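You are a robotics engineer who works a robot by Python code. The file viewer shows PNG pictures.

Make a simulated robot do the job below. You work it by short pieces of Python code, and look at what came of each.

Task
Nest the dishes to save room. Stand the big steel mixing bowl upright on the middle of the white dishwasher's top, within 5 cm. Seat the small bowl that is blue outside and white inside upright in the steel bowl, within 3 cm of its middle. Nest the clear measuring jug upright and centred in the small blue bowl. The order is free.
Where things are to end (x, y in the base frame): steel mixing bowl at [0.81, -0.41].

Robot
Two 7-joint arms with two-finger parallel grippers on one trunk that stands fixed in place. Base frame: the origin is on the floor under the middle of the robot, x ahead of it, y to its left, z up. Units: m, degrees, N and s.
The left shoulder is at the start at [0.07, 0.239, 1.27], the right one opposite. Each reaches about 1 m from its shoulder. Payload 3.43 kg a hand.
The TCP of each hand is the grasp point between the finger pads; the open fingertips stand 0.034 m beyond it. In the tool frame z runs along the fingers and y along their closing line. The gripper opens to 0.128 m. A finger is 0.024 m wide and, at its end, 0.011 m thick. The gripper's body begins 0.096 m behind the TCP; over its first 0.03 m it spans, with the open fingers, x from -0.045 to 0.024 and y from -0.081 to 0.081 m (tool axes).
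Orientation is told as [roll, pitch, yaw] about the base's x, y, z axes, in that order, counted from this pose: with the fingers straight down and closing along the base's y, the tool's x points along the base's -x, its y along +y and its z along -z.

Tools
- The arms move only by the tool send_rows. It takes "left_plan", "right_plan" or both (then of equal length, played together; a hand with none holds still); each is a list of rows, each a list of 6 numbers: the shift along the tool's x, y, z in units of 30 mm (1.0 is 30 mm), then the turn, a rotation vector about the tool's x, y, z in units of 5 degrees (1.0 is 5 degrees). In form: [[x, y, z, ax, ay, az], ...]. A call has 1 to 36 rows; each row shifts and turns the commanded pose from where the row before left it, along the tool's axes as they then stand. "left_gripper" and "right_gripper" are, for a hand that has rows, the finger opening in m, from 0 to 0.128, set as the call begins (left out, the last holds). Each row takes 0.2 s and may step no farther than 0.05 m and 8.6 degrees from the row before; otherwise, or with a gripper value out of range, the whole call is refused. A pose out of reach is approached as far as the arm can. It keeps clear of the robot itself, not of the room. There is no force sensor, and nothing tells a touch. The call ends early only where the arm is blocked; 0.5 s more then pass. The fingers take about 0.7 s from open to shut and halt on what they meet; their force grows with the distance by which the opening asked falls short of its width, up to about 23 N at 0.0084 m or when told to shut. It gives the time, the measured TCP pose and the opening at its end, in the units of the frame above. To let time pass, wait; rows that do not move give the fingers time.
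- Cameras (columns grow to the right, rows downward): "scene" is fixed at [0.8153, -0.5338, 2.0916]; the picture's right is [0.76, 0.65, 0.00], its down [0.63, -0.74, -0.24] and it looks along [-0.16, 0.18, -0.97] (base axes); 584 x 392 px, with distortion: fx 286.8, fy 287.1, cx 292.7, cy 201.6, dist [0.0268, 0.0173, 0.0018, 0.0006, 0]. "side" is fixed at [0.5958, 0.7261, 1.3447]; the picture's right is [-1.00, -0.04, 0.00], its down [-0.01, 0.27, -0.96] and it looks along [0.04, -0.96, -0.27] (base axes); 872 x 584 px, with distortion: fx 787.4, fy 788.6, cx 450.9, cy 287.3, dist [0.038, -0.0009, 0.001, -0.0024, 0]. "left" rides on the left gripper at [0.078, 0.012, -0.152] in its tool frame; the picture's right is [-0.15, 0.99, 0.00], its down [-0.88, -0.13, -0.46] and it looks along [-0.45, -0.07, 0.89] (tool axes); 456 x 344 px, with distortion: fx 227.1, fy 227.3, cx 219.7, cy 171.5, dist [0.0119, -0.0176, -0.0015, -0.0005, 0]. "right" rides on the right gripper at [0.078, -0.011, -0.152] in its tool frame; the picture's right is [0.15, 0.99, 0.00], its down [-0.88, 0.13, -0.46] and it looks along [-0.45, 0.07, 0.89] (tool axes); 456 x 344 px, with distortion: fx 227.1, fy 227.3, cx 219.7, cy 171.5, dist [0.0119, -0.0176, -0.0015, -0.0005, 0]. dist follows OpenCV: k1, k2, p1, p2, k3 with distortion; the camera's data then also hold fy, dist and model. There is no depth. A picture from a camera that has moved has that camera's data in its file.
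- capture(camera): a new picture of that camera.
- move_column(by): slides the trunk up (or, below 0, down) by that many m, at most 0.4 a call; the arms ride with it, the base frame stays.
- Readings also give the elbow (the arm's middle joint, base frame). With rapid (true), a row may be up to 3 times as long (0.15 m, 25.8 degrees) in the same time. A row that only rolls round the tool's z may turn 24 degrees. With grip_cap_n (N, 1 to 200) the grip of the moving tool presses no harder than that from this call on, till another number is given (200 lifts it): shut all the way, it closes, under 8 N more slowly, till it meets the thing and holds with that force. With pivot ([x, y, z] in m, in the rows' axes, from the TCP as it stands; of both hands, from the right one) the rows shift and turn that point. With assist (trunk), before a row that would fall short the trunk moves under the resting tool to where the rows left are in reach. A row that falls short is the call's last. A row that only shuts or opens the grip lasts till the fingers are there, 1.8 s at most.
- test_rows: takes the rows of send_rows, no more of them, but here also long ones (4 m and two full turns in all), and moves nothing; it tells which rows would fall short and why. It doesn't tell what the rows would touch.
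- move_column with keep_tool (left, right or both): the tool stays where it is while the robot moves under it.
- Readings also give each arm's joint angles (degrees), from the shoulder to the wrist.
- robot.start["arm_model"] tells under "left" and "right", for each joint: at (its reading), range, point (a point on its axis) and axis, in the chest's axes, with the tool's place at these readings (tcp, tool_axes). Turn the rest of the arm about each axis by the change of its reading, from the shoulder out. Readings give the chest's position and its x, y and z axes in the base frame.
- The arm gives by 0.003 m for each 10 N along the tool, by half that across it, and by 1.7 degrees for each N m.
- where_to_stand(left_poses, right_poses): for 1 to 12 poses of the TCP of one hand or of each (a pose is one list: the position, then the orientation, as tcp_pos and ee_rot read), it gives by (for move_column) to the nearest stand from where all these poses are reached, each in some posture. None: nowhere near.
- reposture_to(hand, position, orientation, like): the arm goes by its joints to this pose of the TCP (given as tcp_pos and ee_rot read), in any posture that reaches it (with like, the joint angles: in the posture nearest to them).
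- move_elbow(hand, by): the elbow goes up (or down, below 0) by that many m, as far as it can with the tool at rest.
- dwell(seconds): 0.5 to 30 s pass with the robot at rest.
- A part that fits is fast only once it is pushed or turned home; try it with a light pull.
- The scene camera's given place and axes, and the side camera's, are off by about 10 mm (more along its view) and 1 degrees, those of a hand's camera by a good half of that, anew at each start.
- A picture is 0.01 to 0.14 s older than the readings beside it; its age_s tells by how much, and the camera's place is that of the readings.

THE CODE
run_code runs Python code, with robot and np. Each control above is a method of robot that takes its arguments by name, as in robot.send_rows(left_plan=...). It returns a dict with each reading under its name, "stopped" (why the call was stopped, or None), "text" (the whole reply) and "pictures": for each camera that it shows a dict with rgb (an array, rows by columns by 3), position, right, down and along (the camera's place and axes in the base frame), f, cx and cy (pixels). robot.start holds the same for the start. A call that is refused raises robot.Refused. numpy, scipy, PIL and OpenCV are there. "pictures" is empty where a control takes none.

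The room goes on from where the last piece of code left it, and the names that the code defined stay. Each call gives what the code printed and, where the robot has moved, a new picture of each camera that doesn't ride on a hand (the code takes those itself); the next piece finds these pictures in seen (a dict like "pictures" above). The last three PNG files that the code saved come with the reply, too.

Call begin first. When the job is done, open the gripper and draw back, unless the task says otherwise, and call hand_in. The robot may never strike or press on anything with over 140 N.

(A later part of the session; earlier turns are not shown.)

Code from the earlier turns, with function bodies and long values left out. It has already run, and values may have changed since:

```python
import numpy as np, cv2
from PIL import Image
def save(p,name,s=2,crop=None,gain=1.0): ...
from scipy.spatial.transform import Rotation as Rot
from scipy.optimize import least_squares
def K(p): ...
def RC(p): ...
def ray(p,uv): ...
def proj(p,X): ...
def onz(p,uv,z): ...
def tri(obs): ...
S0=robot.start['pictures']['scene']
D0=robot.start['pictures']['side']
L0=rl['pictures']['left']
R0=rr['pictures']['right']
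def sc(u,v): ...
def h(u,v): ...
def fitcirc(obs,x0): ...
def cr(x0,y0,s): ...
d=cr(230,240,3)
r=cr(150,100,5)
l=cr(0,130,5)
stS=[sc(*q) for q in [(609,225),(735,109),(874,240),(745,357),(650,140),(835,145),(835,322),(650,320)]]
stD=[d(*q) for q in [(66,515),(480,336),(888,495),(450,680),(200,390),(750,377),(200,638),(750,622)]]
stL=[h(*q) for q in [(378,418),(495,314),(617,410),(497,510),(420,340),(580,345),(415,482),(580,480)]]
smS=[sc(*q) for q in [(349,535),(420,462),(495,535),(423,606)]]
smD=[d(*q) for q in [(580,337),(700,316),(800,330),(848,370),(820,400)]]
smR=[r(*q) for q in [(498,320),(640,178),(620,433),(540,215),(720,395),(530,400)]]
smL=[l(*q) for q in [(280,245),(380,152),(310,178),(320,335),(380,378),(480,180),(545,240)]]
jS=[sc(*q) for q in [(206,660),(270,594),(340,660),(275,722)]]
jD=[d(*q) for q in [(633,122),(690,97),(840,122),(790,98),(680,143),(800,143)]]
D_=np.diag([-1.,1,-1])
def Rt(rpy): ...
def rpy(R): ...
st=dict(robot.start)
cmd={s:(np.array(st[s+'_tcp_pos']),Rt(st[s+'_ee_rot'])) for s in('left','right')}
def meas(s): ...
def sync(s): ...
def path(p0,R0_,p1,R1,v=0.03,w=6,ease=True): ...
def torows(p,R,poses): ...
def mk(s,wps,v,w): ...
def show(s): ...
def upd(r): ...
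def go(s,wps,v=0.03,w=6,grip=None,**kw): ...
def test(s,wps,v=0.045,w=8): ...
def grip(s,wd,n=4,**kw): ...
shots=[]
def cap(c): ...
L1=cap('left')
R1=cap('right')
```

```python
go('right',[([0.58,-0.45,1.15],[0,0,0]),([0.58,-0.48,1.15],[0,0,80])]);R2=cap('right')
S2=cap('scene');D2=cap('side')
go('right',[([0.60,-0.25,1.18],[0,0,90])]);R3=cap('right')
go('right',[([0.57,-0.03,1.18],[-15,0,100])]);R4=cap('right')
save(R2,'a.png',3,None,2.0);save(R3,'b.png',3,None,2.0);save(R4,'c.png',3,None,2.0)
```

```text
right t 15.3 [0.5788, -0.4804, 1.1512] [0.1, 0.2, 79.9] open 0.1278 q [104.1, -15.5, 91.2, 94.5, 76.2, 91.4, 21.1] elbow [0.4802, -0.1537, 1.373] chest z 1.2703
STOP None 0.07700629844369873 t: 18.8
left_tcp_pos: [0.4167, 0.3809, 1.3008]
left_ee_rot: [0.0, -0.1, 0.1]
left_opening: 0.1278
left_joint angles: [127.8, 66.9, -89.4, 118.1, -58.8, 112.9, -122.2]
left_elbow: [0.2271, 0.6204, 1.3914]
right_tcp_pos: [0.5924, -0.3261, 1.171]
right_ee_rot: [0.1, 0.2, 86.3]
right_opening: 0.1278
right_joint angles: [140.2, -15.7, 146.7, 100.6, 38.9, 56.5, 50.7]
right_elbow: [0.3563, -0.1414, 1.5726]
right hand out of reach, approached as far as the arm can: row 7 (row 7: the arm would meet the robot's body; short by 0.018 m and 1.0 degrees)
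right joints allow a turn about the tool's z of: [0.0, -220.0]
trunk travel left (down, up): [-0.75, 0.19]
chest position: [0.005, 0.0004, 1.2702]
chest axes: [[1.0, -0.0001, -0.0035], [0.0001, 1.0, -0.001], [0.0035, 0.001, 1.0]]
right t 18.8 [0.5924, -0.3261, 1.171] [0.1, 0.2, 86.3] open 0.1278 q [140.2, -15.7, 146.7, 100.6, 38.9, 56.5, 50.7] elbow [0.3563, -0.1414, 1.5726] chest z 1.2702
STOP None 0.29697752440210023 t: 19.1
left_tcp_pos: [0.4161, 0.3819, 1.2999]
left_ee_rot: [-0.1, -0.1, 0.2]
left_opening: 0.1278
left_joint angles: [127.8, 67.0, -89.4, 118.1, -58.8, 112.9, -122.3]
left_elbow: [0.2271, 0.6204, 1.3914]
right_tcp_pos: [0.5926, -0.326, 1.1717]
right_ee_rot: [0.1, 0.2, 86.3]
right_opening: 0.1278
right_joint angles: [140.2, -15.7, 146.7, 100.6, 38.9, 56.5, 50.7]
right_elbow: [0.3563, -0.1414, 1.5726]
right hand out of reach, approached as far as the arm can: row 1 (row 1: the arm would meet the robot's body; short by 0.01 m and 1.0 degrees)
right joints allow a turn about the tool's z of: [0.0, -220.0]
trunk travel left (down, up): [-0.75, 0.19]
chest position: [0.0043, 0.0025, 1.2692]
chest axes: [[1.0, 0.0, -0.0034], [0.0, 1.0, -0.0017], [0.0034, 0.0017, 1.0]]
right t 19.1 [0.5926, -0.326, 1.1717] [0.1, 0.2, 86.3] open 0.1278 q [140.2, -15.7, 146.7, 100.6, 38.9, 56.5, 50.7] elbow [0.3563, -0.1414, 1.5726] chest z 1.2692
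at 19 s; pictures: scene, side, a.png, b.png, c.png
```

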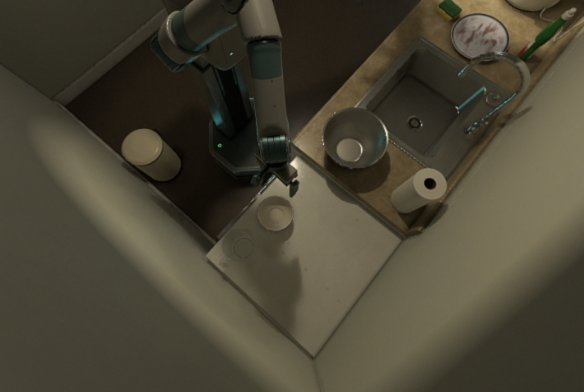

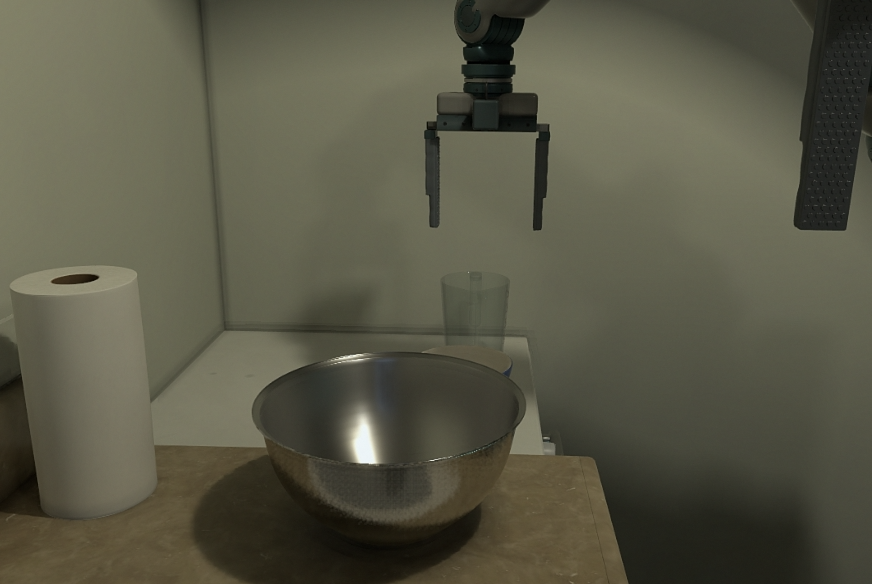

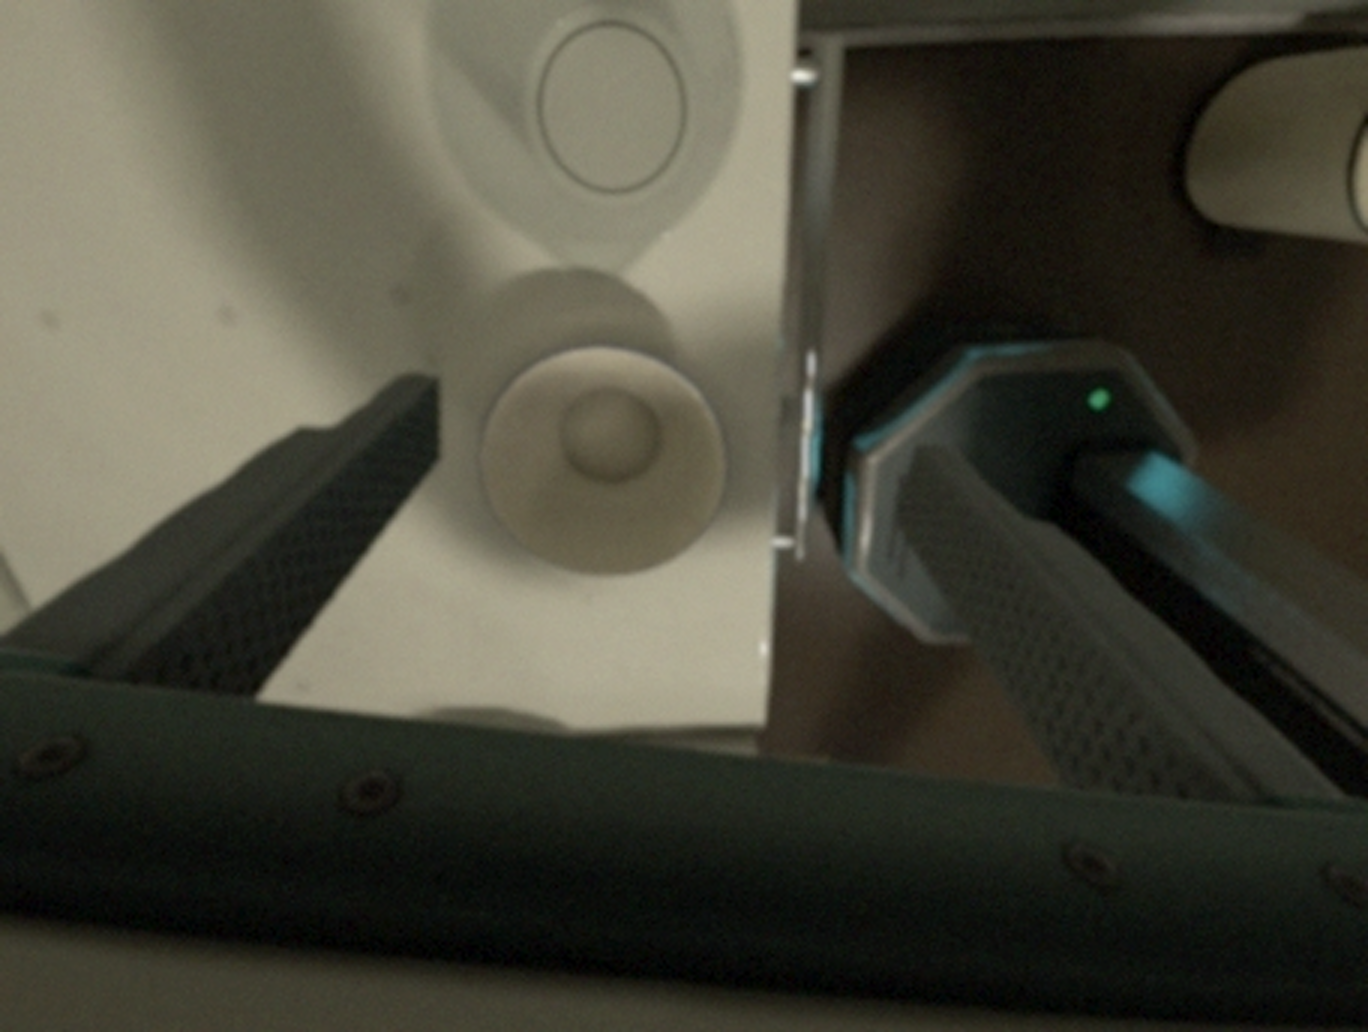

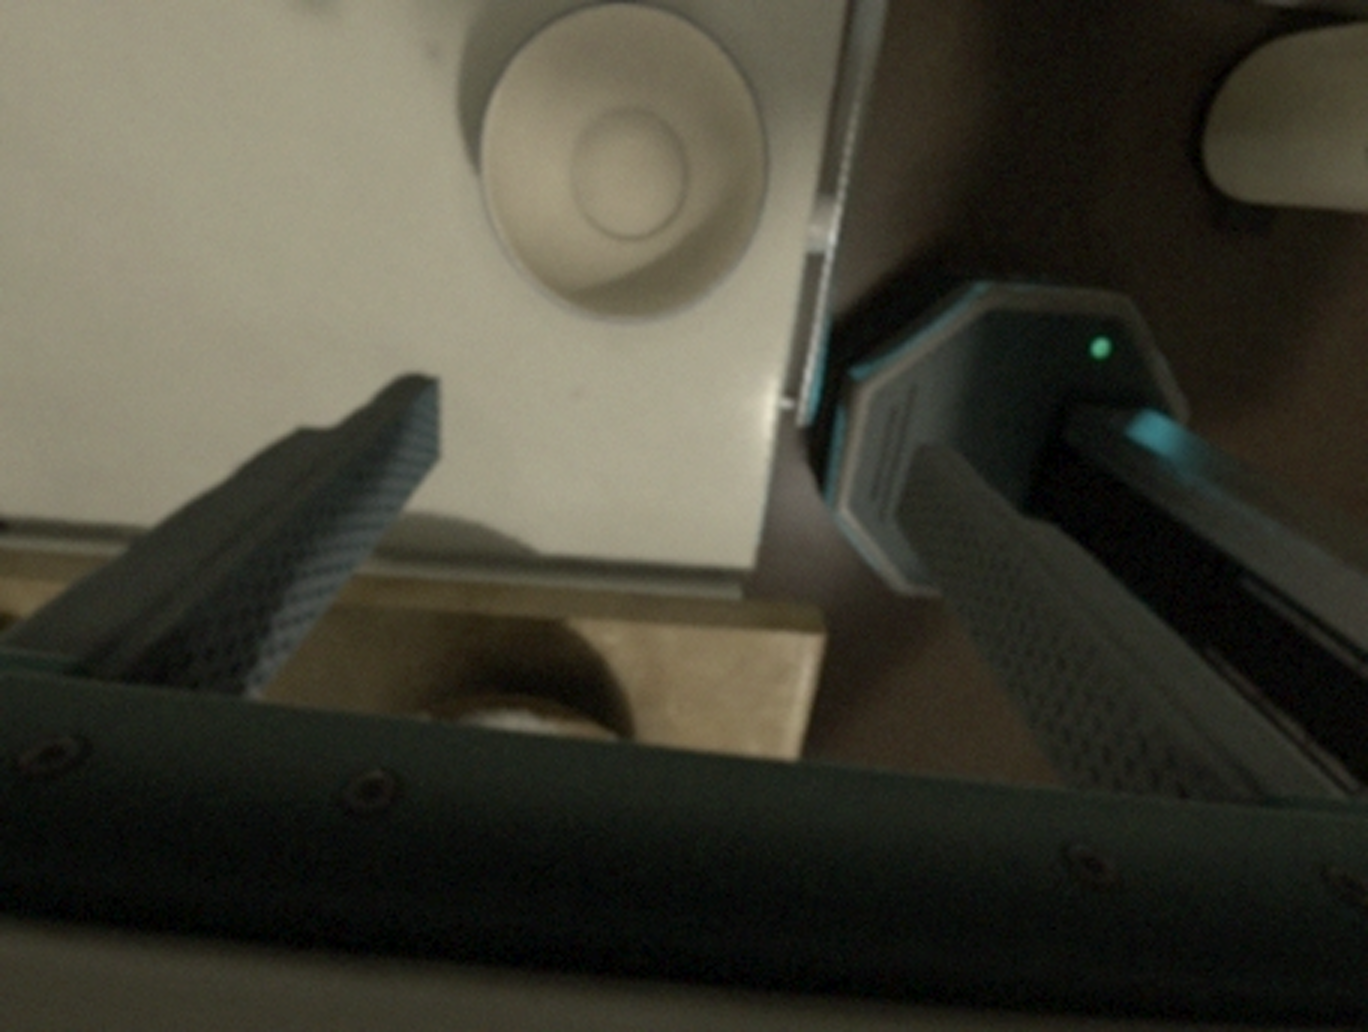

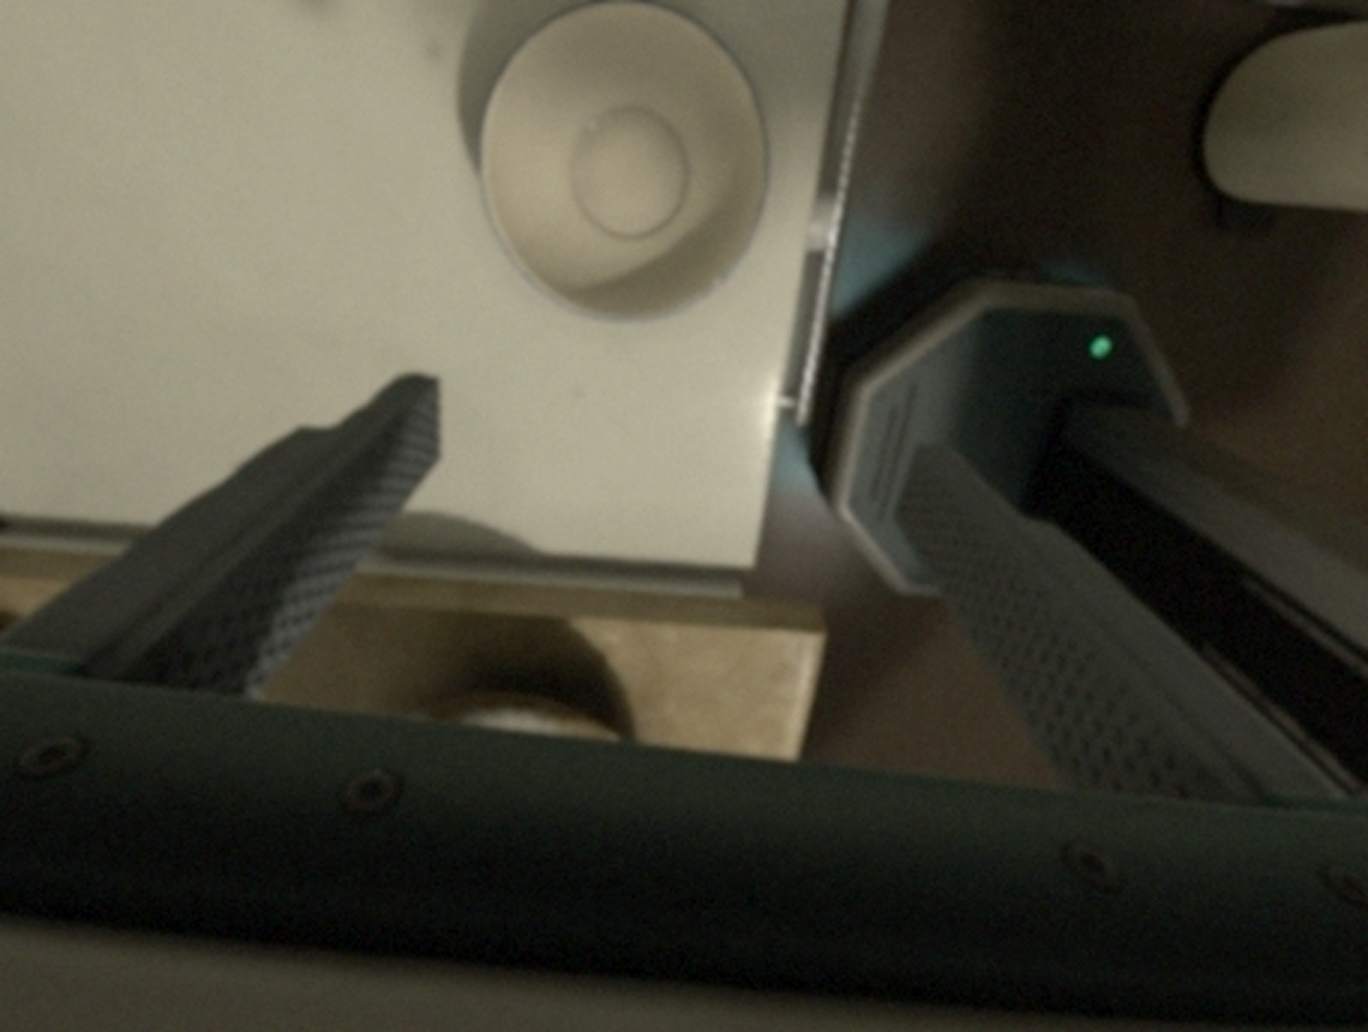

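```python
AM=robot.start['arm_model']
def fk(s,q,cz=None):
    m=AM[s];T=np.eye(4);pts=[]
    for i in range(7):
        a=np.array(m['axis'][i]);a/=np.linalg.norm(a);p=np.array(m['point'][i])
        pts.append(T[:3,:3]@p+T[:3,3])
        R=Rot.from_rotvec(a*np.radians(q[i]-m['at'][i])).as_matrix()
        E=np.eye(4);E[:3,:3]=R;E[:3,3]=p-R@p;T=T@E
    c=np.array(st['chest position'],float)
    if cz is not None:c[2]=cz
    A=np.array(st['chest axes']).T
    tcp=T[:3,:3]@np.array(m['tcp'])+T[:3,3];Rr=T[:3,:3]@np.array(m['tool_axes']).T
    return c+A@tcp,A@Rr,[c+A@x for x in pts]
print(fk('right',st['right_joint angles']))
def ik(s,p,R,q0,cz=None,wq=1e-5,fix=None):
    rg=np.array(AM[s]['range'])
    def f(q):
        a,B,_=fk(s,q,cz)
        r=np.r_[a-p,0.3*Rot.from_matrix(B@R.T).as_rotvec(),wq*(q-q0)]
        if fix:r=np.r_[r,0.01*(q[fix[0]]-fix[1])]
        return r
    so=least_squares(f,np.clip(q0,rg[:,0]+.1,rg[:,1]-.1),bounds=(rg[:,0],rg[:,1]),max_nfev=60)
    return so.x,np.linalg.norm(so.fun[:6])
def scan(s,p,e,cz=None,q3s=(-120,-90,-60,-30,0,30,60,90,120)):
    print('pose',p,e,cz)
    for q3 in q3s:
        best=None
        for q0 in([80,10,q3,80,q3*0.8,90,0],):
            q,er=ik(s,np.array(p),Rt(e),np.array(q0,float),cz,fix=(2,q3))
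            if er<0.003 and abs(q[2]-q3)<3: print('  ',q.round(),'elbow',fk(s,q,cz)[2][3].round(3))
for cz in(1.27,1.42):
    scan('right',[0.565,0.0,1.01],[-20,0,100],cz)
    scan('right',[0.565,0.0,1.09],[-20,0,100],cz)
    scan('right',[0.71,-0.34,0.945],[-20,0,55],cz)
    scan('right',[0.55,-0.39,0.9],[-15,0,90],cz)
    scan('right',[0.55,-0.585,0.97],[-5,0,90],cz)
    scan('right',[0.755,-0.41,1.12],[-5,0,90],cz)
```

```text
(array([ 0.5872813 , -0.3240118 ,  1.17422292]), array([[-0.0633506 , -0.99799544,  0.00225142],
       [-0.9980102 ,  0.06332524, -0.0048788 ],
       [ 0.00472667, -0.00255809, -1.00002123]]), [array([ 0.06890272, -0.15969864,  1.2700561 ]), array([ 0.06894076, -0.23579861,  1.27019685]), array([ 0.14800551, -0.20079398,  1.36532019]), array([ 0.35669291, -0.13631148,  1.5733406 ]), array([ 0.446722  , -0.19222822,  1.53561362]), array([ 0.58675196, -0.32286454,  1.41022819]), array([ 0.58691583, -0.32317397,  1.35522736])])
pose [0.565, 0.0, 1.01] [-20, 0, 100] 1.27
   [  60.   14.  -60.  115. -132.  114.  158.] elbow [ 0.443 -0.309  1.073]
pose [0.565, 0.0, 1.09] [-20, 0, 100] 1.27
pose [0.71, -0.34, 0.945] [-20, 0, 55] 1.27
   [ 46. -15.  30.  91. 142. 103.  90.] elbow [ 0.391 -0.139  1.004]
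pose [0.55, -0.39, 0.9] [-15, 0, 90] 1.27
   [  94.   65. -120.  116. -114.   57.  149.] elbow [ 0.278 -0.611  1.272]
   [  71.   67.  -90.  116. -116.   68.  143.] elbow [ 0.253 -0.619  1.209]
   [  48.   65.  -60.  116. -120.   79.  137.] elbow [ 0.234 -0.612  1.145]
   [ 48. -23.  60. 115. 138. 109.  21.] elbow [ 0.38  -0.095  1.011]
   [ 94. -23. 120. 115. 115.  65. -11.] elbow [ 0.474 -0.094  1.286]
pose [0.55, -0.585, 0.97] [-5, 0, 90] 1.27
   [ 105.   75. -120.   92.  -88.   70.  106.] elbow [ 0.208 -0.642  1.293]
   [ 82.  76. -90.  92. -94.  77. 106.] elbow [ 0.2   -0.645  1.253]
   [ 58.  75. -60.  92. -99.  85. 105.] elbow [ 0.196 -0.642  1.213]
   [ 82.  -3.  90.  92. 103.  90.   1.] elbow [ 0.494 -0.249  1.209]
   [105.   4. 120.  92.  79.  60.  -0.] elbow [ 0.484 -0.292  1.367]
pose [0.755, -0.41, 1.12] [-5, 0, 90] 1.27
   [ 111.   39. -120.   61.  -69.   79.  107.] elbow [ 0.405 -0.48   1.381]
   [ 97.  41. -90.  61. -89.  92. 110.] elbow [ 0.409 -0.494  1.315]
   [  84.   39.  -60.   61. -109.  105.  108.] elbow [ 0.421 -0.481  1.249]
   [ 84.  -9.  60.  61. 115. 108.  44.] elbow [ 0.496 -0.2    1.24 ]
   [ 97. -12.  90.  61.  88.  92.  41.] elbow [ 0.491 -0.177  1.324]
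   [111.  -9. 120.  61.  62.  75.  45.] elbow [ 0.475 -0.199  1.406]
pose [0.565, 0.0, 1.01] [-20, 0, 100] 1.42
   [  66.   20.  -90.  108. -134.   85.  169.] elbow [ 0.446 -0.349  1.25 ]
   [  42.   14.  -60.  108. -151.  103.  146.] elbow [ 0.366 -0.309  1.119]
pose [0.565, 0.0, 1.09] [-20, 0, 100] 1.42
   [  51.   14.  -60.  113. -142.  110.  152.] elbow [ 0.408 -0.31   1.168]
pose [0.71, -0.34, 0.945] [-20, 0, 55] 1.42
   [ 37. -13.  30.  80. 149.  87.  97.] elbow [ 0.342 -0.156  1.1  ]
pose [0.55, -0.39, 0.9] [-15, 0, 90] 1.42
   [  76.   57. -120.  102. -127.   44.  156.] elbow [ 0.313 -0.581  1.345]
   [  55.   60.  -90.  102. -129.   55.  145.] elbow [ 0.267 -0.592  1.284]
   [  34.   57.  -60.  102. -132.   66.  134.] elbow [ 0.225 -0.581  1.219]
   [ 34. -22.  60. 102. 153.  93.  30.] elbow [ 0.311 -0.105  1.091]
   [ 76. -22. 120. 102. 130.  61.  -9.] elbow [ 0.462 -0.104  1.307]
pose [0.55, -0.585, 0.97] [-5, 0, 90] 1.42
   [  86.   69. -120.   84.  -89.   51.  106.] elbow [ 0.25  -0.624  1.392]
   [ 65.  70. -90.  84. -97.  61. 105.] elbow [ 0.226 -0.629  1.348]
   [  44.   69.  -60.   84. -105.   70.  103.] elbow [ 0.208 -0.624  1.301]
   [ 44.   4.  60.  84. 148. 106.  26.] elbow [ 0.375 -0.295  1.126]
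   [ 65.  -2.  90.  84. 120.  86.   7.] elbow [ 0.457 -0.256  1.238]
   [ 86.   4. 120.  84.  97.  60.  -2.] elbow [ 0.492 -0.294  1.373]
pose [0.755, -0.41, 1.12] [-5, 0, 90] 1.42
   [  98.   39. -120.   62.  -74.   66.  109.] elbow [ 0.419 -0.482  1.454]
   [ 84.  42. -90.  62. -94.  80. 111.] elbow [ 0.409 -0.496  1.388]
   [  71.   39.  -60.   62. -113.   93.  108.] elbow [ 0.406 -0.483  1.321]
   [ 60.   2.  30.  62. 155. 112.  61.] elbow [ 0.454 -0.264  1.234]
   [ 71.  -9.  60.  62. 124.  99.  46.] elbow [ 0.478 -0.198  1.295]
   [ 84. -12.  90.  62.  98.  83.  40.] elbow [ 0.492 -0.175  1.379]
   [ 98.  -9. 120.  62.  72.  66.  41.] elbow [ 0.495 -0.198  1.463]
at 19 s; pictures: none, as the robot has not moved
```

```python
t3=cr(0,0,3)
D4=dict(seen['side']);D4['cam']='side'
PT={
'A':[(S0,sc(146,706)),(D0,(526,337)),(R0,h(327,193)),(R1,t3(313,148))],
'B':[(S0,sc(575,1108)),(D0,(224,331))],
'C':[(S0,sc(510,305)),(R0,h(757,253)),(R1,t3(1308,301)),(R2,t3(766,724)),(R3,t3(755,567))],
'cc':[(S0,sc(490,250)),(D0,(594,457)),(R0,h(815,230)),(L0,h(356,218)),(L1,h(247,32)),(R3,t3(826,632))],
's1':[(S0,sc(474,653)),(R1,t3(714,561)),(R3,t3(432,48)),(L1,h(81,344))],
's2':[(S0,sc(454,690)),(R1,t3(654,565)),(R2,t3(401,294)),(L1,h(52,355))],
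's3':[(S0,sc(543,757)),(R1,t3(643,687)),(R2,t3(227,314)),(R0,h(458,429))],
's4':[(S0,sc(629,834)),(R2,t3(50,319)),(R0,h(447,481))],
's5':[(S0,sc(748,558)),(R1,t3(990,761)),(R2,t3(303,685)),(L0,h(376,473)),(L1,h(320,421)),(R0,h(626,467))],
's6':[(R3,t3(577,393)),(R2,t3(588,597)),(R1,t3(1012,486)),(L1,h(132,248))],
'drain':[(S0,sc(979,171)),(L1,h(740,285))],
'roll':[(S0,sc(1040,413)),(D0,(75,279))],
}
def T(tool,v): return tool[0]+tool[1]@np.array(v)
KN=[(R1,T(R1['tool'],[.012,-.064,.034]),t3(438,377)),(R1,T(R1['tool'],[-.012,-.064,.034]),t3(438,456)),
(R1,T(R1['tool'],[.012,.064,.034]),t3(920,447)),(R1,T(R1['tool'],[-.012,.064,.034]),t3(897,517)),
(L1,T(L1['tool'],[.012,-.064,.034]),h(277,314)),(L1,T(L1['tool'],[-.012,-.064,.034]),h(292,360)),
(L1,T(L1['tool'],[.012,.064,.034]),h(584,271)),(L1,T(L1['tool'],[-.012,.064,.034]),h(584,322)),
(D4,T(R4['tool'],[-.012,-.0695,.034]),(434,227)),(D4,T(R4['tool'],[-.012,.0695,.034]),(537,230)),
(D4,T(R1['tool'],[0,.075,.034]),(507,240.5)),(D4,T(L0['tool'],[0,-.064,.034]),(637,153)),(D4,T(L0['tool'],[0,.075,.034]),(669,169.5)),(D4,T(R0['tool'],[0,.075,.034]),(575,110))]
M=lambda f,L:[f(*q) for q in L]
CI={
'st':([.68,.028,1.035,.13],[(S0,stS),(D0,stD),(L0,stL),(L1,M(h,[(276,290),(445,128),(605,250),(450,441),(330,172),(560,175),(330,400),(560,398)]))]),
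'stb':([.68,.028,.92,.05],[(S0,M(sc,[(666,281),(716,232),(767,281),(716,329)])),(L0,M(h,[(442,368),(485,333),(528,368),(485,404)])),(L1,M(h,[(389,262),(441,207),(494,262),(441,314)]))]),
'sm':([.61,-.39,.92,.072],[(S0,smS),(D0,smD),(L0,smL),(R0,smR),(R1,M(t3,[(717,460),(860,324),(987,430),(835,574),(770,360),(950,360),(750,540)])),(R2,M(t3,[(480,460),(603,345),(728,460),(605,576),(520,375),(690,378),(515,540),(692,542)])),(R3,M(t3,[(480,165),(620,1),(768,165),(625,323),(520,50),(725,50),(520,275),(725,280)]))]),
'smb':([.61,-.39,.86,.03],[(R1,M(t3,[(777,425),(830,371),(883,420),(828,476)])),(R2,M(t3,[(559,435),(610,386),(661,435),(610,483)])),(R3,M(t3,[(572,173),(630,107),(688,173),(630,239)]))]),
'jb':([.6,-.585,.86,.04],[(S0,M(sc,[(254,672),(294,632),(335,672),(294,712)])),(R1,M(t3,[(468,352),(528,286),(599,360),(538,421)])),(R2,M(t3,[(539,106),(611,21),(685,106),(612,191)])),(L0,M(l,[(100,218),(145,176),(243,255),(197,298)]))]),
'jr':([.6,-.585,.99,.06],[(S0,jS),(D0,jD),(R2,M(t3,[(426,60),(745,70),(450,170),(720,170),(490,213),(680,218)]))]),
}
cams=['scene','side','left','right']
def corr(p,c):
    q=dict(p);Rc=RC(p)
    q['position']=p['position']+Rc.T@c[:3]
    Rn=Rot.from_rotvec(c[3:]).as_matrix()@Rc
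    q['right'],q['down'],q['along']=Rn;return q
def circres(p,x,pts):
    X=np.atleast_2d(onz(p,pts,x[2]));v=X[:,:2]-x[:2];rr_=np.linalg.norm(v,axis=1);u=v/rr_[:,None]
    a=np.arctan2(u[:,1],u[:,0]);pts=np.array(pts)
    cp=lambda a:np.atleast_2d(proj(p,np.c_[x[0]+x[3]*np.cos(a),x[1]+x[3]*np.sin(a),np.full(len(a),x[2])]))
    for it in range(3):
        c0=cp(a);t=(cp(a+1e-3)-c0)/1e-3;n2=(t*t).sum(1)
        e=pts-c0
        if it<2:a=a+np.clip((e*t).sum(1)/n2,-.15,.15)
    return (e[:,0]*t[:,1]-e[:,1]*t[:,0])/np.sqrt(n2)
def BA():
    x0=np.r_[np.zeros(24),np.concatenate([tri(o)[0] for o in PT.values()]),np.concatenate([c[0] for c in CI.values()]),0.85]
    def f(x):
        C={c:x[6*i:6*i+6] for i,c in enumerate(cams)};cache={}
        def cc(p):
            if id(p) not in cache:cache[id(p)]=corr(p,C[p['cam']])
            return cache[id(p)]
        r=[]
        for c in cams:
            k=1 if c in('scene','side') else .55
            r+=[C[c][:3]/(k*np.array([.008,.008,.012])),C[c][3:]/(k*np.radians(.8))]
        i=24
        for n,o in PT.items():
            X=x[i:i+3];i+=3
            for p,uv in o:r.append((proj(cc(p),X)-uv)/(2 if n=='cc' else 1))
            if n[0] in 'ABCs':r.append([(X[2]-x[-1])/.001])
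        for n,(_,o) in CI.items():
            X=x[i:i+4];i+=4
            for p,pts in o:r.append(circres(cc(p),X,pts))
        for p,X,uv in KN:r.append((proj(cc(p),X)-uv)/1.5)
        return np.concatenate(r)
    s=least_squares(f,x0,loss='soft_l1',x_scale=0.01,max_nfev=25)
    x=s.x;i=24
    print('rms',np.sqrt((s.fun**2).mean()),np.abs(s.fun).max(),'dw z',x[-1])
    CAL={c:x[6*j:6*j+6] for j,c in enumerate(cams)}
    for c in cams:print(c,CAL[c][:3].round(4),np.degrees(CAL[c][3:]).round(2))
    for n in PT:print(n,x[i:i+3].round(4));i+=3
    G={}
    for n in CI:G[n]=x[i:i+4];print(n,x[i:i+4].round(4));i+=4
    return CAL,G,s
CAL,G,sol=BA()
print(sol.fun[-28:].round(1))
```

```text
rms 1.9528749555985108 31.26441853069896 dw z 0.8515045661287858
scene [0.0118 0.0034 0.0214] [ 0.2  -0.39  0.16]
side [ 0.0032  0.0004 -0.0033] [-0.3   0.14  0.51]
left [ 0.001  -0.0037  0.0066] [-0.05 -0.38  0.  ]
right [-0.003   0.0018  0.0141] [ 0.17  0.4  -0.15]
A [ 0.5104 -0.7018  0.8514]
B [ 1.0932 -0.7016  0.8513]
C [ 0.5071 -0.119   0.8515]
cc [ 0.4616 -0.1031  0.9124]
s1 [ 0.7366 -0.4413  0.8513]
s2 [ 0.746  -0.4828  0.8516]
s3 [ 0.8594 -0.4747  0.8515]
s4 [ 0.975  -0.4755  0.8515]
s5 [ 0.8961 -0.1727  0.8516]
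s6 [ 0.6481 -0.2523  0.8518]
drain [0.8092 0.4163 0.788 ]
roll [0.9877 0.003  1.144 ]
st [0.6804 0.0292 1.0372 0.1293]
stb [0.6782 0.0288 0.9199 0.055 ]
sm [ 0.6213 -0.3879  0.9188  0.074 ]
smb [ 0.6211 -0.388   0.8623  0.0344]
jb [ 0.6074 -0.5768  0.8502  0.041 ]
jr [ 0.6088 -0.5761  0.9965  0.059 ]
[ 0.4 -0.4  0.6  0.9 -0.7 -1.4 -1.4  0.4  0.1 -0.4  0.7  0.5 -0.5 -0.7
 -0.4  0.1 -0.4  0.1 -0.3  0.   0.3  0.2  0.4 -0.7 -0.1 -0.1 -0.2 -0.2]
at 19 s; pictures: none, as the robot has not moved
```

```python
names={id(v):k for k,v in dict(S0=S0,D0=D0,L0=L0,L1=L1,R0=R0,R1=R1,R2=R2,R3=R3,D4=D4).items()}
def cc(p): return corr(p,CAL[p['cam']])
i=24
for n,o in PT.items():
    X=sol.x[i:i+3];i+=3
    for p,uv in list(o):
        e=proj(cc(p),X)-uv
        if np.abs(e).max()>1.8:print(n,names[id(p)],e.round(1))
        if np.abs(e).max()>6:o[:]=[a for a in o if a[0] is not p]
for n,(_,o) in CI.items():
    for p,pts in o:
        e=circres(cc(p),G[n],pts)
        if np.abs(e).max()>1.5:print(n,names[id(p)],e.round(1))
CAL,G,sol=BA()
def overlay(p,circs,name,s=3,crop=None,gain=1.5,pts=()):
    q=cc(p);im=p['rgb'];x0=y0=0
    if crop: im=im[crop[1]:crop[3],crop[0]:crop[2]];x0,y0=crop[:2]
    im=np.clip(255*(im.astype(float)/255*gain)**0.8,0,255).astype(np.uint8)
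    im=cv2.resize(im,None,fx=s,fy=s,interpolation=cv2.INTER_CUBIC)
    th=np.linspace(0,2*np.pi,48,endpoint=False)
    for x in circs:
        for u in proj(q,np.c_[x[0]+x[3]*np.cos(th),x[1]+x[3]*np.sin(th),np.full(len(th),x[2])]):
            cv2.circle(im,(int((u[0]-x0+.5)*s),int((u[1]-y0+.5)*s)),1,(255,0,0),-1)
    for X in pts:
        u=proj(q,X);cv2.circle(im,(int((u[0]-x0+.5)*s),int((u[1]-y0+.5)*s)),3,(0,255,0),-1)
    Image.fromarray(im).save(name)
overlay(D4,G.values(),'a.png',3,(230,240,570,560))
overlay(S2,G.values(),'b.png',5,(190,90,420,300))
# steel profile from the side silhouette
q=cc(D0);c=G['st']
for uv in [(103,590),(120,650),(150,715),(200,785),(260,850),(330,900),(856,570),(840,640),(805,715),(760,780),(700,835)]:
    dv=ray(q,d(*uv));t=np.linspace(.5,1,500);X=q['position']+t[:,None]*dv
    print(uv,[ (z,round(float(np.linalg.norm(onz(q,d(*uv),z)[:2]-c[:2])),3)) for z in (1.02,1.0,.98,.96,.94,.925)])
```

```text
cc L0 [-2.1  1. ]
s6 L1 [31.3  3.4]
st D0 [-0.1 -1.1 -0.5 -1.5 -0.1  0.5  0.1  1.1]
st L0 [-0.1 -2.1 -2.2 -0.7 -1.7  0.6  1.9 -1.8]
sm R1 [-0.1 -0.4 -0.2 -0.3 -0.2  1.6  0.3]
rms 0.5766848893083393 2.2807508541761896 dw z 0.8494433359789478
scene [0.0082 0.0016 0.0205] [ 0.33 -0.57  0.03]
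side [ 0.0027  0.0005 -0.0052] [-0.28  0.12  0.56]
left [ 0.0009 -0.0032  0.0062] [-0.17 -0.42  0.05]
right [-0.0029  0.0019  0.0144] [ 0.12  0.46 -0.24]
A [ 0.51   -0.7028  0.8495]
B [ 1.0945 -0.704   0.8492]
C [ 0.5077 -0.1179  0.8494]
cc [ 0.4613 -0.1033  0.9115]
s1 [ 0.7371 -0.442   0.8493]
s2 [ 0.7466 -0.4834  0.8497]
s3 [ 0.8606 -0.4753  0.8494]
s4 [ 0.9766 -0.4764  0.8495]
s5 [ 0.8975 -0.1727  0.8495]
s6 [ 0.6502 -0.2506  0.8494]
drain [0.82   0.4364 0.758 ]
roll [0.989  0.0028 1.1433]
st [0.6806 0.0294 1.0364 0.1296]
stb [0.6788 0.0293 0.9172 0.0553]
sm [ 0.6215 -0.3881  0.9179  0.0741]
smb [ 0.6212 -0.3882  0.8617  0.0344]
jb [ 0.6074 -0.5772  0.849   0.0411]
jr [ 0.6088 -0.5764  0.9957  0.0592]
(103, 590) [(1.02, 0.121), (1.0, 0.122), (0.98, 0.137), (0.96, 0.161), (0.94, 0.192), (0.925, 0.217)]
(120, 650) [(1.02, 0.13), (1.0, 0.117), (0.98, 0.118), (0.96, 0.13), (0.94, 0.152), (0.925, 0.173)]
(150, 715) [(1.02, 0.147), (1.0, 0.125), (0.98, 0.111), (0.96, 0.108), (0.94, 0.118), (0.925, 0.131)]
(200, 785) [(1.02, 0.169), (1.0, 0.142), (0.98, 0.118), (0.96, 0.101), (0.94, 0.093), (0.925, 0.096)]
(260, 850) [(1.02, 0.192), (1.0, 0.163), (0.98, 0.135), (0.96, 0.109), (0.94, 0.088), (0.925, 0.078)]
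(330, 900) [(1.02, 0.21), (1.0, 0.18), (0.98, 0.151), (0.96, 0.122), (0.94, 0.095), (0.925, 0.077)]
(856, 570) [(1.02, 0.122), (1.0, 0.123), (0.98, 0.137), (0.96, 0.161), (0.94, 0.191), (0.925, 0.216)]
(840, 640) [(1.02, 0.134), (1.0, 0.119), (0.98, 0.117), (0.96, 0.127), (0.94, 0.146), (0.925, 0.166)]
(805, 715) [(1.02, 0.154), (1.0, 0.13), (0.98, 0.113), (0.96, 0.106), (0.94, 0.11), (0.925, 0.121)]
(760, 780) [(1.02, 0.175), (1.0, 0.147), (0.98, 0.122), (0.96, 0.103), (0.94, 0.092), (0.925, 0.092)]
(700, 835) [(1.02, 0.192), (1.0, 0.163), (0.98, 0.134), (0.96, 0.108), (0.94, 0.087), (0.925, 0.076)]
at 19 s; pictures: a.png, b.png
```

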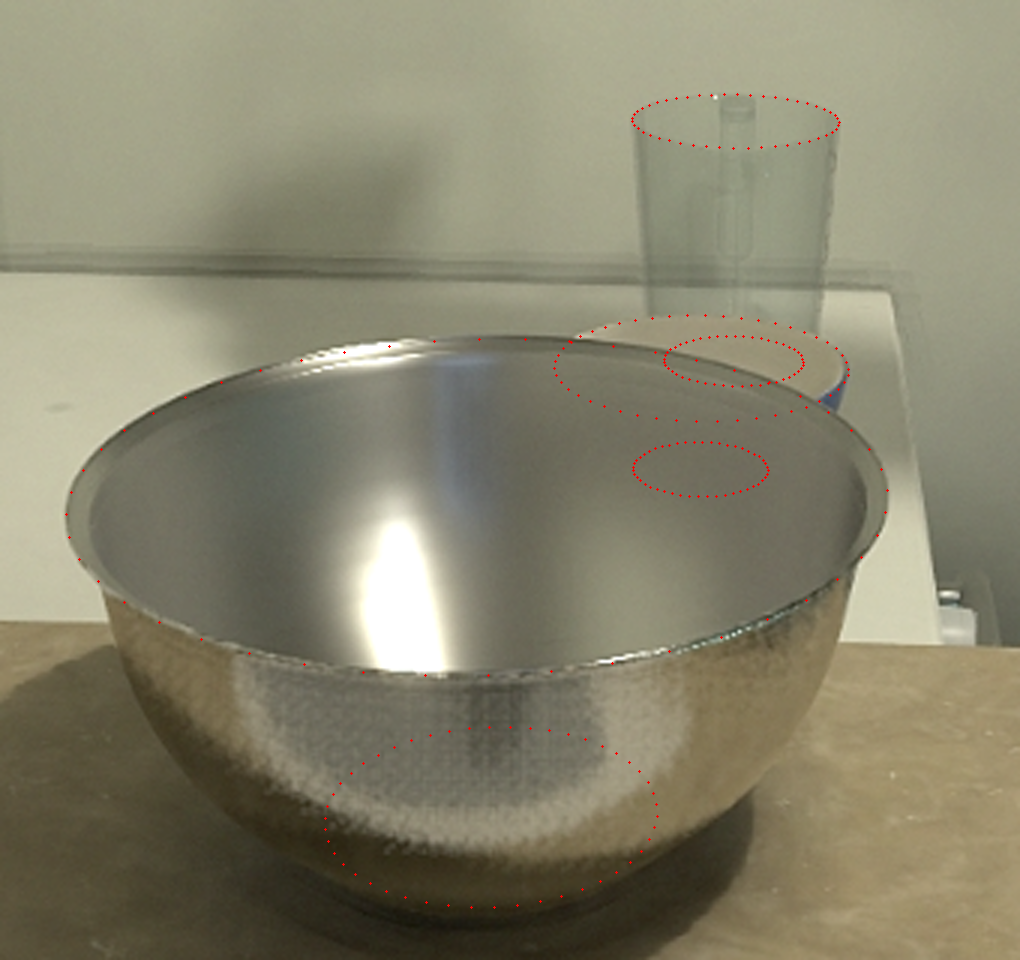

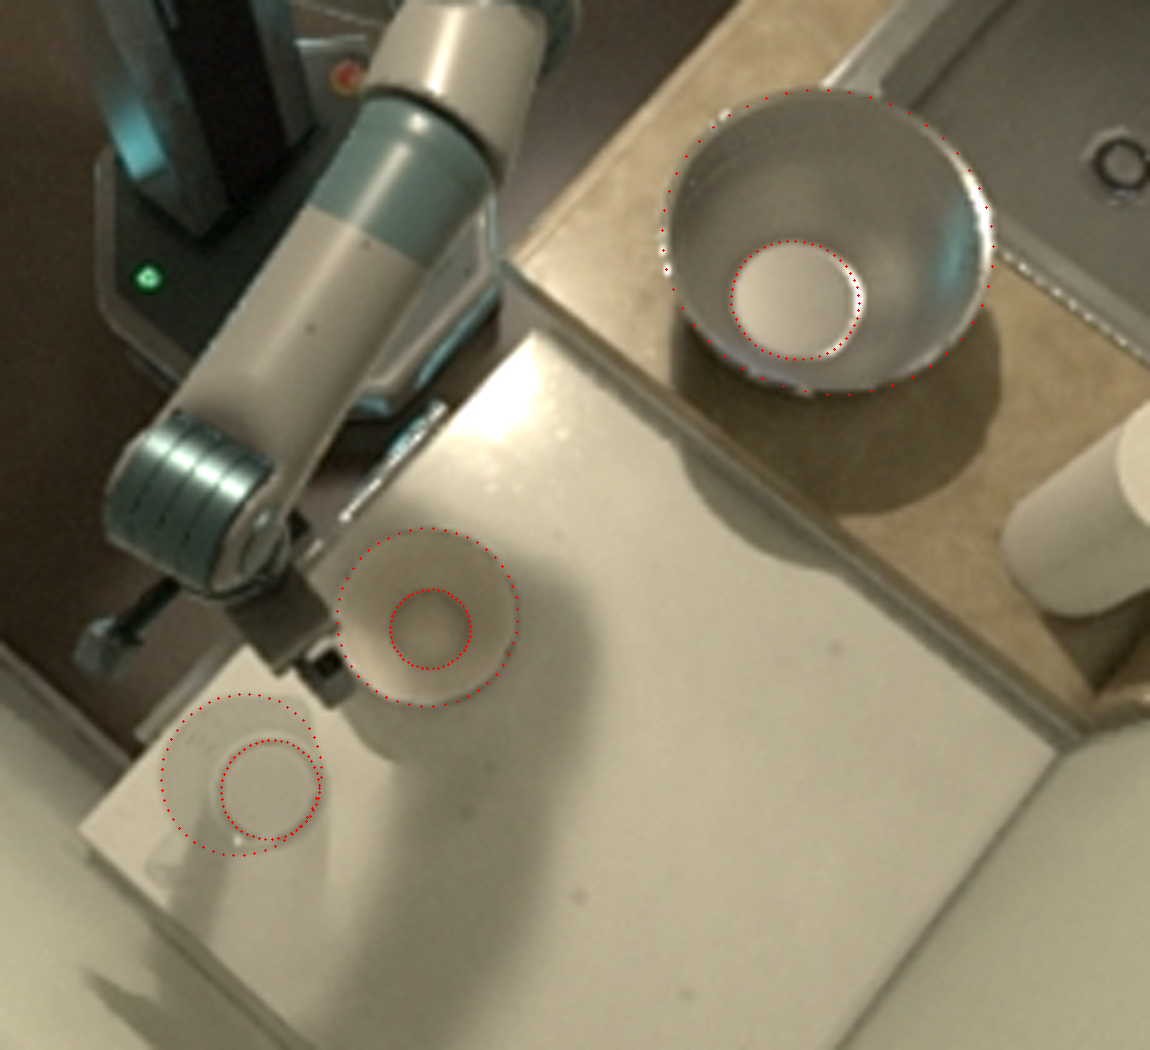

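```python
def rimpose(c,phi,r,z,tilt,flip):
    a=np.radians(phi);p=np.array([c[0]+r*np.cos(a),c[1]+r*np.sin(a),z])
    return (p,[tilt,0,phi-270]) if flip else (p,[-tilt,0,phi-90])
go('right',[([0.58,-0.38,1.20],[0,0,60])])
r_=robot.move_column(by=0.12);upd(r_);sync('left');sync('right');show('right');show('left')
for c,phi,z in [((.68,.029),200,1.016),((.68,.029),200,1.09),((.76,-.2),170,1.09),((.822,-.412),140,1.06),((.822,-.412),140,.954),((.822,-.412),150,.954)]:
    p,e=rimpose(c,phi,.119,z,18.5,True)
    scan('right',p.round(3),e,None,(-130,-110,-90,-70))
scan('right',[.56,-.12,1.28],[18.5,0,-70],None,(-130,-110,-90,-70))
```

```text
right t 20.8 [0.58, -0.3805, 1.1969] [-0.1, -0.3, 60.2] open 0.1278 q [138.5, -14.7, 136.5, 99.1, 42.4, 62.6, 67.7] elbow [0.3681, -0.1493, 1.5701] chest z 1.2699
right t 22.9 [0.5806, -0.3798, 1.3168] [0.0, -0.1, 60.3] open 0.1278 q [139.0, -14.4, 137.2, 99.1, 41.5, 62.2, 68.4] elbow [0.3647, -0.1528, 1.6874] chest z 1.3876
left t 22.9 [0.4167, 0.381, 1.4196] [-0.1, -0.1, 0.2] open 0.1278 q [128.2, 66.9, -89.8, 118.1, -58.7, 112.8, -122.3] elbow [0.2239, 0.6185, 1.512] chest z 1.3876
pose [ 0.568 -0.012  1.016] [18.5, 0, -70] None
   [ 101.   12. -130.  111. -116.   49.    1.] elbow [ 0.49  -0.3    1.453]
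   [  87.   20. -110.  111. -120.   67.  -10.] elbow [ 0.481 -0.356  1.353]
   [  71.   23.  -90.  111. -126.   82.  -21.] elbow [ 0.455 -0.373  1.255]
   [  55.   20.  -70.  111. -135.   96.  -33.] elbow [ 0.415 -0.356  1.162]
pose [ 0.568 -0.012  1.09 ] [18.5, 0, -70] None
   [ 112.   12. -130.  114. -106.   47.   -2.] elbow [ 0.472 -0.3    1.526]
   [  96.   21. -110.  114. -111.   67.  -10.] elbow [ 0.481 -0.357  1.423]
   [  80.   23.  -90.  114. -117.   84.  -18.] elbow [ 0.471 -0.375  1.319]
   [  64.   21.  -70.  114. -126.  100.  -28.] elbow [ 0.445 -0.358  1.218]
pose [ 0.643 -0.179  1.09 ] [18.5, 0, -100] None
   [ 109.   29. -130.  108. -104.   55.    3.] elbow [ 0.443 -0.422  1.495]
   [  96.   36. -110.  108. -110.   71.   -2.] elbow [ 0.436 -0.46   1.415]
   [  81.   38.  -90.  108. -116.   84.   -8.] elbow [ 0.426 -0.471  1.336]
   [  67.   36.  -70.  108. -124.   97.  -15.] elbow [ 0.412 -0.46   1.258]
pose [ 0.731 -0.336  1.06 ] [18.5, 0, -130] None
   [ 103.   35. -130.   84.  -96.   58.    3.] elbow [ 0.433 -0.458  1.449]
   [  92.   40. -110.   84. -106.   70.    0.] elbow [ 0.42  -0.485  1.389]
   [  80.   41.  -90.   84. -115.   81.   -4.] elbow [ 0.409 -0.493  1.33 ]
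   [  68.   40.  -70.   84. -125.   91.  -10.] elbow [ 0.399 -0.485  1.271]
pose [ 0.731 -0.336  0.954] [18.5, 0, -130] None
   [  92.   32. -130.   77. -102.   52.    5.] elbow [ 0.448 -0.44   1.378]
   [  82.   37. -110.   77. -112.   63.    1.] elbow [ 0.427 -0.466  1.325]
   [  71.   38.  -90.   77. -121.   73.   -4.] elbow [ 0.408 -0.474  1.271]
   [  60.   37.  -70.   77. -132.   82.  -11.] elbow [ 0.389 -0.467  1.217]
pose [ 0.719 -0.352  0.954] [18.5, 0, -120] None
   [  92.   36. -130.   81. -105.   48.   -3.] elbow [ 0.432 -0.468  1.381]
   [  82.   41. -110.   81. -113.   60.   -8.] elbow [ 0.409 -0.493  1.328]
   [  70.   42.  -90.   81. -121.   69.  -14.] elbow [ 0.389 -0.5    1.274]
   [  59.   41.  -70.   81. -130.   78.  -20.] elbow [ 0.37  -0.493  1.22 ]
pose [0.56, -0.12, 1.28] [18.5, 0, -70] None
   [ 135.   29. -130.  120.  -78.   51.  -30.] elbow [ 0.357 -0.42   1.651]
   [ 121.   36. -110.  120.  -86.   68.  -27.] elbow [ 0.389 -0.462  1.567]
   [105.  38. -90. 120. -91.  83. -27.] elbow [ 0.414 -0.475  1.484]
   [ 90.  36. -70. 120. -97.  99. -28.] elbow [ 0.435 -0.463  1.4  ]
at 23 s; pictures: scene, side
```

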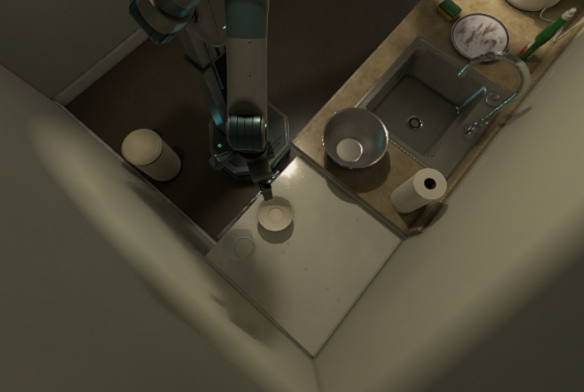

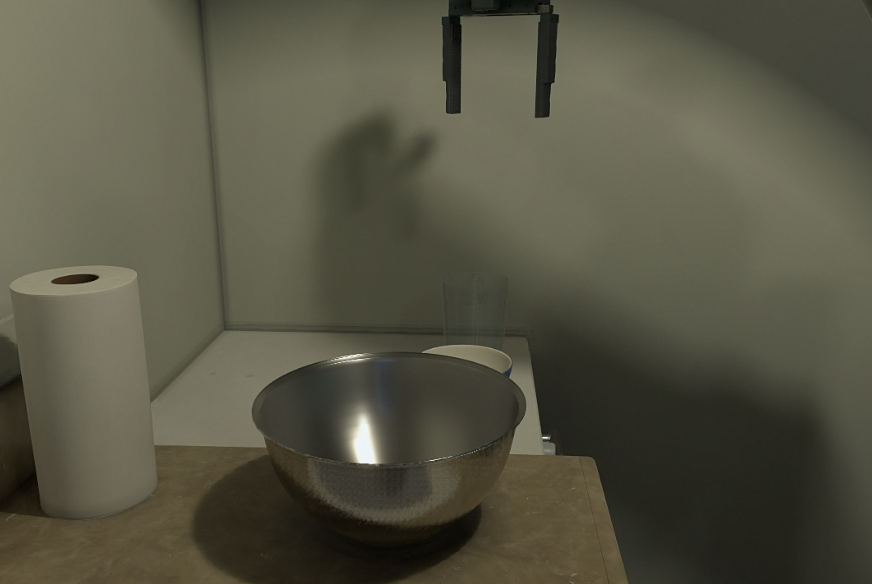

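```python
q1,er=ik('right',np.array([.64,-.15,1.30]),Rt([18.5,0,-70]),np.array([105,35,-90,105,-90,85,-25.]),fix=(2,-95));print(q1.round(),er)
q0=np.array(st['right_joint angles'])
for t in np.linspace(0,1,9):
    a,B,P=fk('right',q0+(q1-q0)*t);print(a.round(2),P[3].round(2),P[5].round(2))
try:
    r_=robot.reposture_to(hand='right',position=[.64,-.15,1.30],orientation=[18.5,0,-70],like=[float(x) for x in q1]);upd(r_);sync('right');print(r_['text'])
except robot.Refused as e: print('refused',e)
```

```text
[109.  38. -95. 105. -88.  80. -42.] 5.694643022352315e-07
[ 0.58 -0.38  1.32] [ 0.36 -0.15  1.69] [ 0.58 -0.38  1.56]
[ 0.4  -0.59  1.41] [ 0.38 -0.21  1.69] [ 0.47 -0.53  1.63]
[ 0.18 -0.65  1.54] [ 0.39 -0.26  1.68] [ 0.33 -0.59  1.71]
[ 0.   -0.55  1.7 ] [ 0.39 -0.3   1.66] [ 0.22 -0.55  1.8 ]
[-0.03 -0.33  1.81] [ 0.4  -0.33  1.65] [ 0.17 -0.44  1.87]
[ 0.1  -0.11  1.83] [ 0.41 -0.37  1.62] [ 0.22 -0.31  1.89]
[0.32 0.02 1.74] [ 0.41 -0.4   1.59] [ 0.33 -0.19  1.85]
[ 0.53 -0.    1.54] [ 0.42 -0.43  1.55] [ 0.47 -0.14  1.72]
[ 0.64 -0.15  1.3 ] [ 0.41 -0.47  1.5 ] [ 0.57 -0.18  1.52]
refused it found no way there; nothing moved
at 23 s; pictures: scene, side
```

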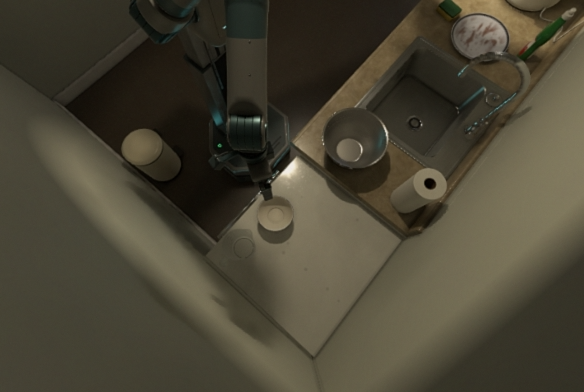

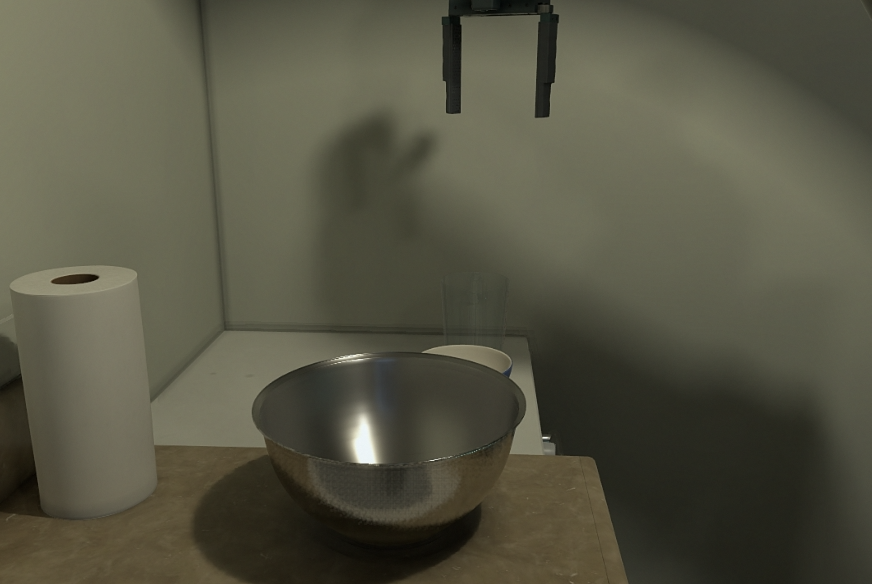

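```python
QW=[np.array(st['right_joint angles'])]+[np.array(x,float) for x in [[112,-10,110,75,20,20,50],[88,-8,60,75,0,-15,20],[70,3,0,78,0,-20,0],[80,25,-55,80,-30,-10,-20],[100,33,-90,90,-70,35,-30]]]+[q1]
for a,b in zip(QW,QW[1:]):
    pa,pb=fk('right',a)[0],fk('right',b)[0]
    for t in (0.25,0.5,0.75,1):
        p,B,P=fk('right',a+(b-a)*t);u=(pb-pa)/np.linalg.norm(pb-pa);e=p-pa
        print(p.round(2),'el',P[3].round(2),'wr',P[5].round(2),'dev',round(np.linalg.norm(e-u*(e@u)),3),rpy(B).round())
    print()
```

```text
[ 0.61 -0.48  1.32] el [ 0.4  -0.16  1.66] wr [ 0.6  -0.41  1.54] dev 0.033 [-9. 15. 65.]
[ 0.64 -0.57  1.34] el [ 0.43 -0.17  1.62] wr [ 0.62 -0.43  1.53] dev 0.045 [-15.  32.  71.]
[ 0.68 -0.63  1.37] el [ 0.45 -0.18  1.58] wr [ 0.64 -0.45  1.52] dev 0.034 [-16.  50.  80.]
[ 0.73 -0.67  1.41] el [ 0.47 -0.19  1.54] wr [ 0.67 -0.46  1.5 ] dev 0.0 [ -3.  68. 103.]

[ 0.72 -0.71  1.48] el [ 0.48 -0.2   1.5 ] wr [ 0.66 -0.49  1.51] dev 0.06 [ 69.  72. 176.]
[ 0.73 -0.71  1.56] el [ 0.49 -0.2   1.47] wr [ 0.65 -0.49  1.52] dev 0.08 [ 104.   53. -149.]
[ 0.76 -0.68  1.61] el [ 0.5  -0.2   1.43] wr [ 0.65 -0.48  1.54] dev 0.059 [ 112.   28. -140.]
[ 0.8  -0.62  1.64] el [ 0.5  -0.2   1.39] wr [ 0.66 -0.46  1.54] dev 0.0 [ 114.    2. -137.]

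[ 0.81 -0.56  1.7 ] el [ 0.5  -0.22  1.36] wr [ 0.66 -0.43  1.57] dev 0.053 [ 124.  -15. -141.]
[ 0.82 -0.48  1.73] el [ 0.5  -0.23  1.33] wr [ 0.66 -0.39  1.58] dev 0.074 [ 137.  -30. -149.]
[ 0.85 -0.38  1.73] el [ 0.49 -0.25  1.3 ] wr [ 0.68 -0.33  1.58] dev 0.058 [ 155.  -44. -163.]
[ 0.88 -0.27  1.69] el [ 0.48 -0.26  1.27] wr [ 0.69 -0.26  1.54] dev 0.0 [-178.  -52.  176.]

[ 0.86 -0.21  1.72] el [ 0.49 -0.29  1.29] wr [ 0.68 -0.23  1.56] dev 0.052 [-150.  -39.  145.]
[ 0.85 -0.14  1.71] el [ 0.48 -0.32  1.31] wr [ 0.68 -0.2   1.55] dev 0.07 [-136.  -20.  128.]
[ 0.85 -0.09  1.67] el [ 0.48 -0.36  1.32] wr [ 0.69 -0.19  1.53] dev 0.053 [-128.    2.  118.]
[ 0.85 -0.07  1.61] el [ 0.47 -0.39  1.34] wr [ 0.69 -0.19  1.49] dev 0.0 [-123.   25.  112.]

[0.81 0.   1.59] el [ 0.47 -0.4   1.37] wr [ 0.68 -0.17  1.5 ] dev 0.062 [-126.   49.  116.]
[0.77 0.04 1.53] el [ 0.46 -0.42  1.4 ] wr [ 0.67 -0.17  1.5 ] dev 0.084 [-119.   73.  127.]
[0.75 0.05 1.46] el [ 0.45 -0.43  1.43] wr [ 0.66 -0.17  1.5 ] dev 0.061 [   9.   80. -103.]
[0.74 0.01 1.38] el [ 0.44 -0.44  1.45] wr [ 0.65 -0.18  1.49] dev 0.0 [ 28.  57. -83.]

[ 0.71 -0.01  1.35] el [ 0.43 -0.45  1.47] wr [ 0.63 -0.18  1.5 ] dev 0.02 [ 27.  42. -78.]
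[ 0.68 -0.05  1.32] el [ 0.43 -0.46  1.48] wr [ 0.61 -0.17  1.51] dev 0.026 [ 25.  28. -75.]
[ 0.66 -0.1   1.31] el [ 0.42 -0.47  1.49] wr [ 0.59 -0.17  1.52] dev 0.019 [ 22.  14. -72.]
[ 0.64 -0.15  1.3 ] el [ 0.41 -0.47  1.5 ] wr [ 0.57 -0.18  1.52] dev 0.0 [ 19.  -0. -70.]
at 23 s; pictures: none, as the robot has not moved
```

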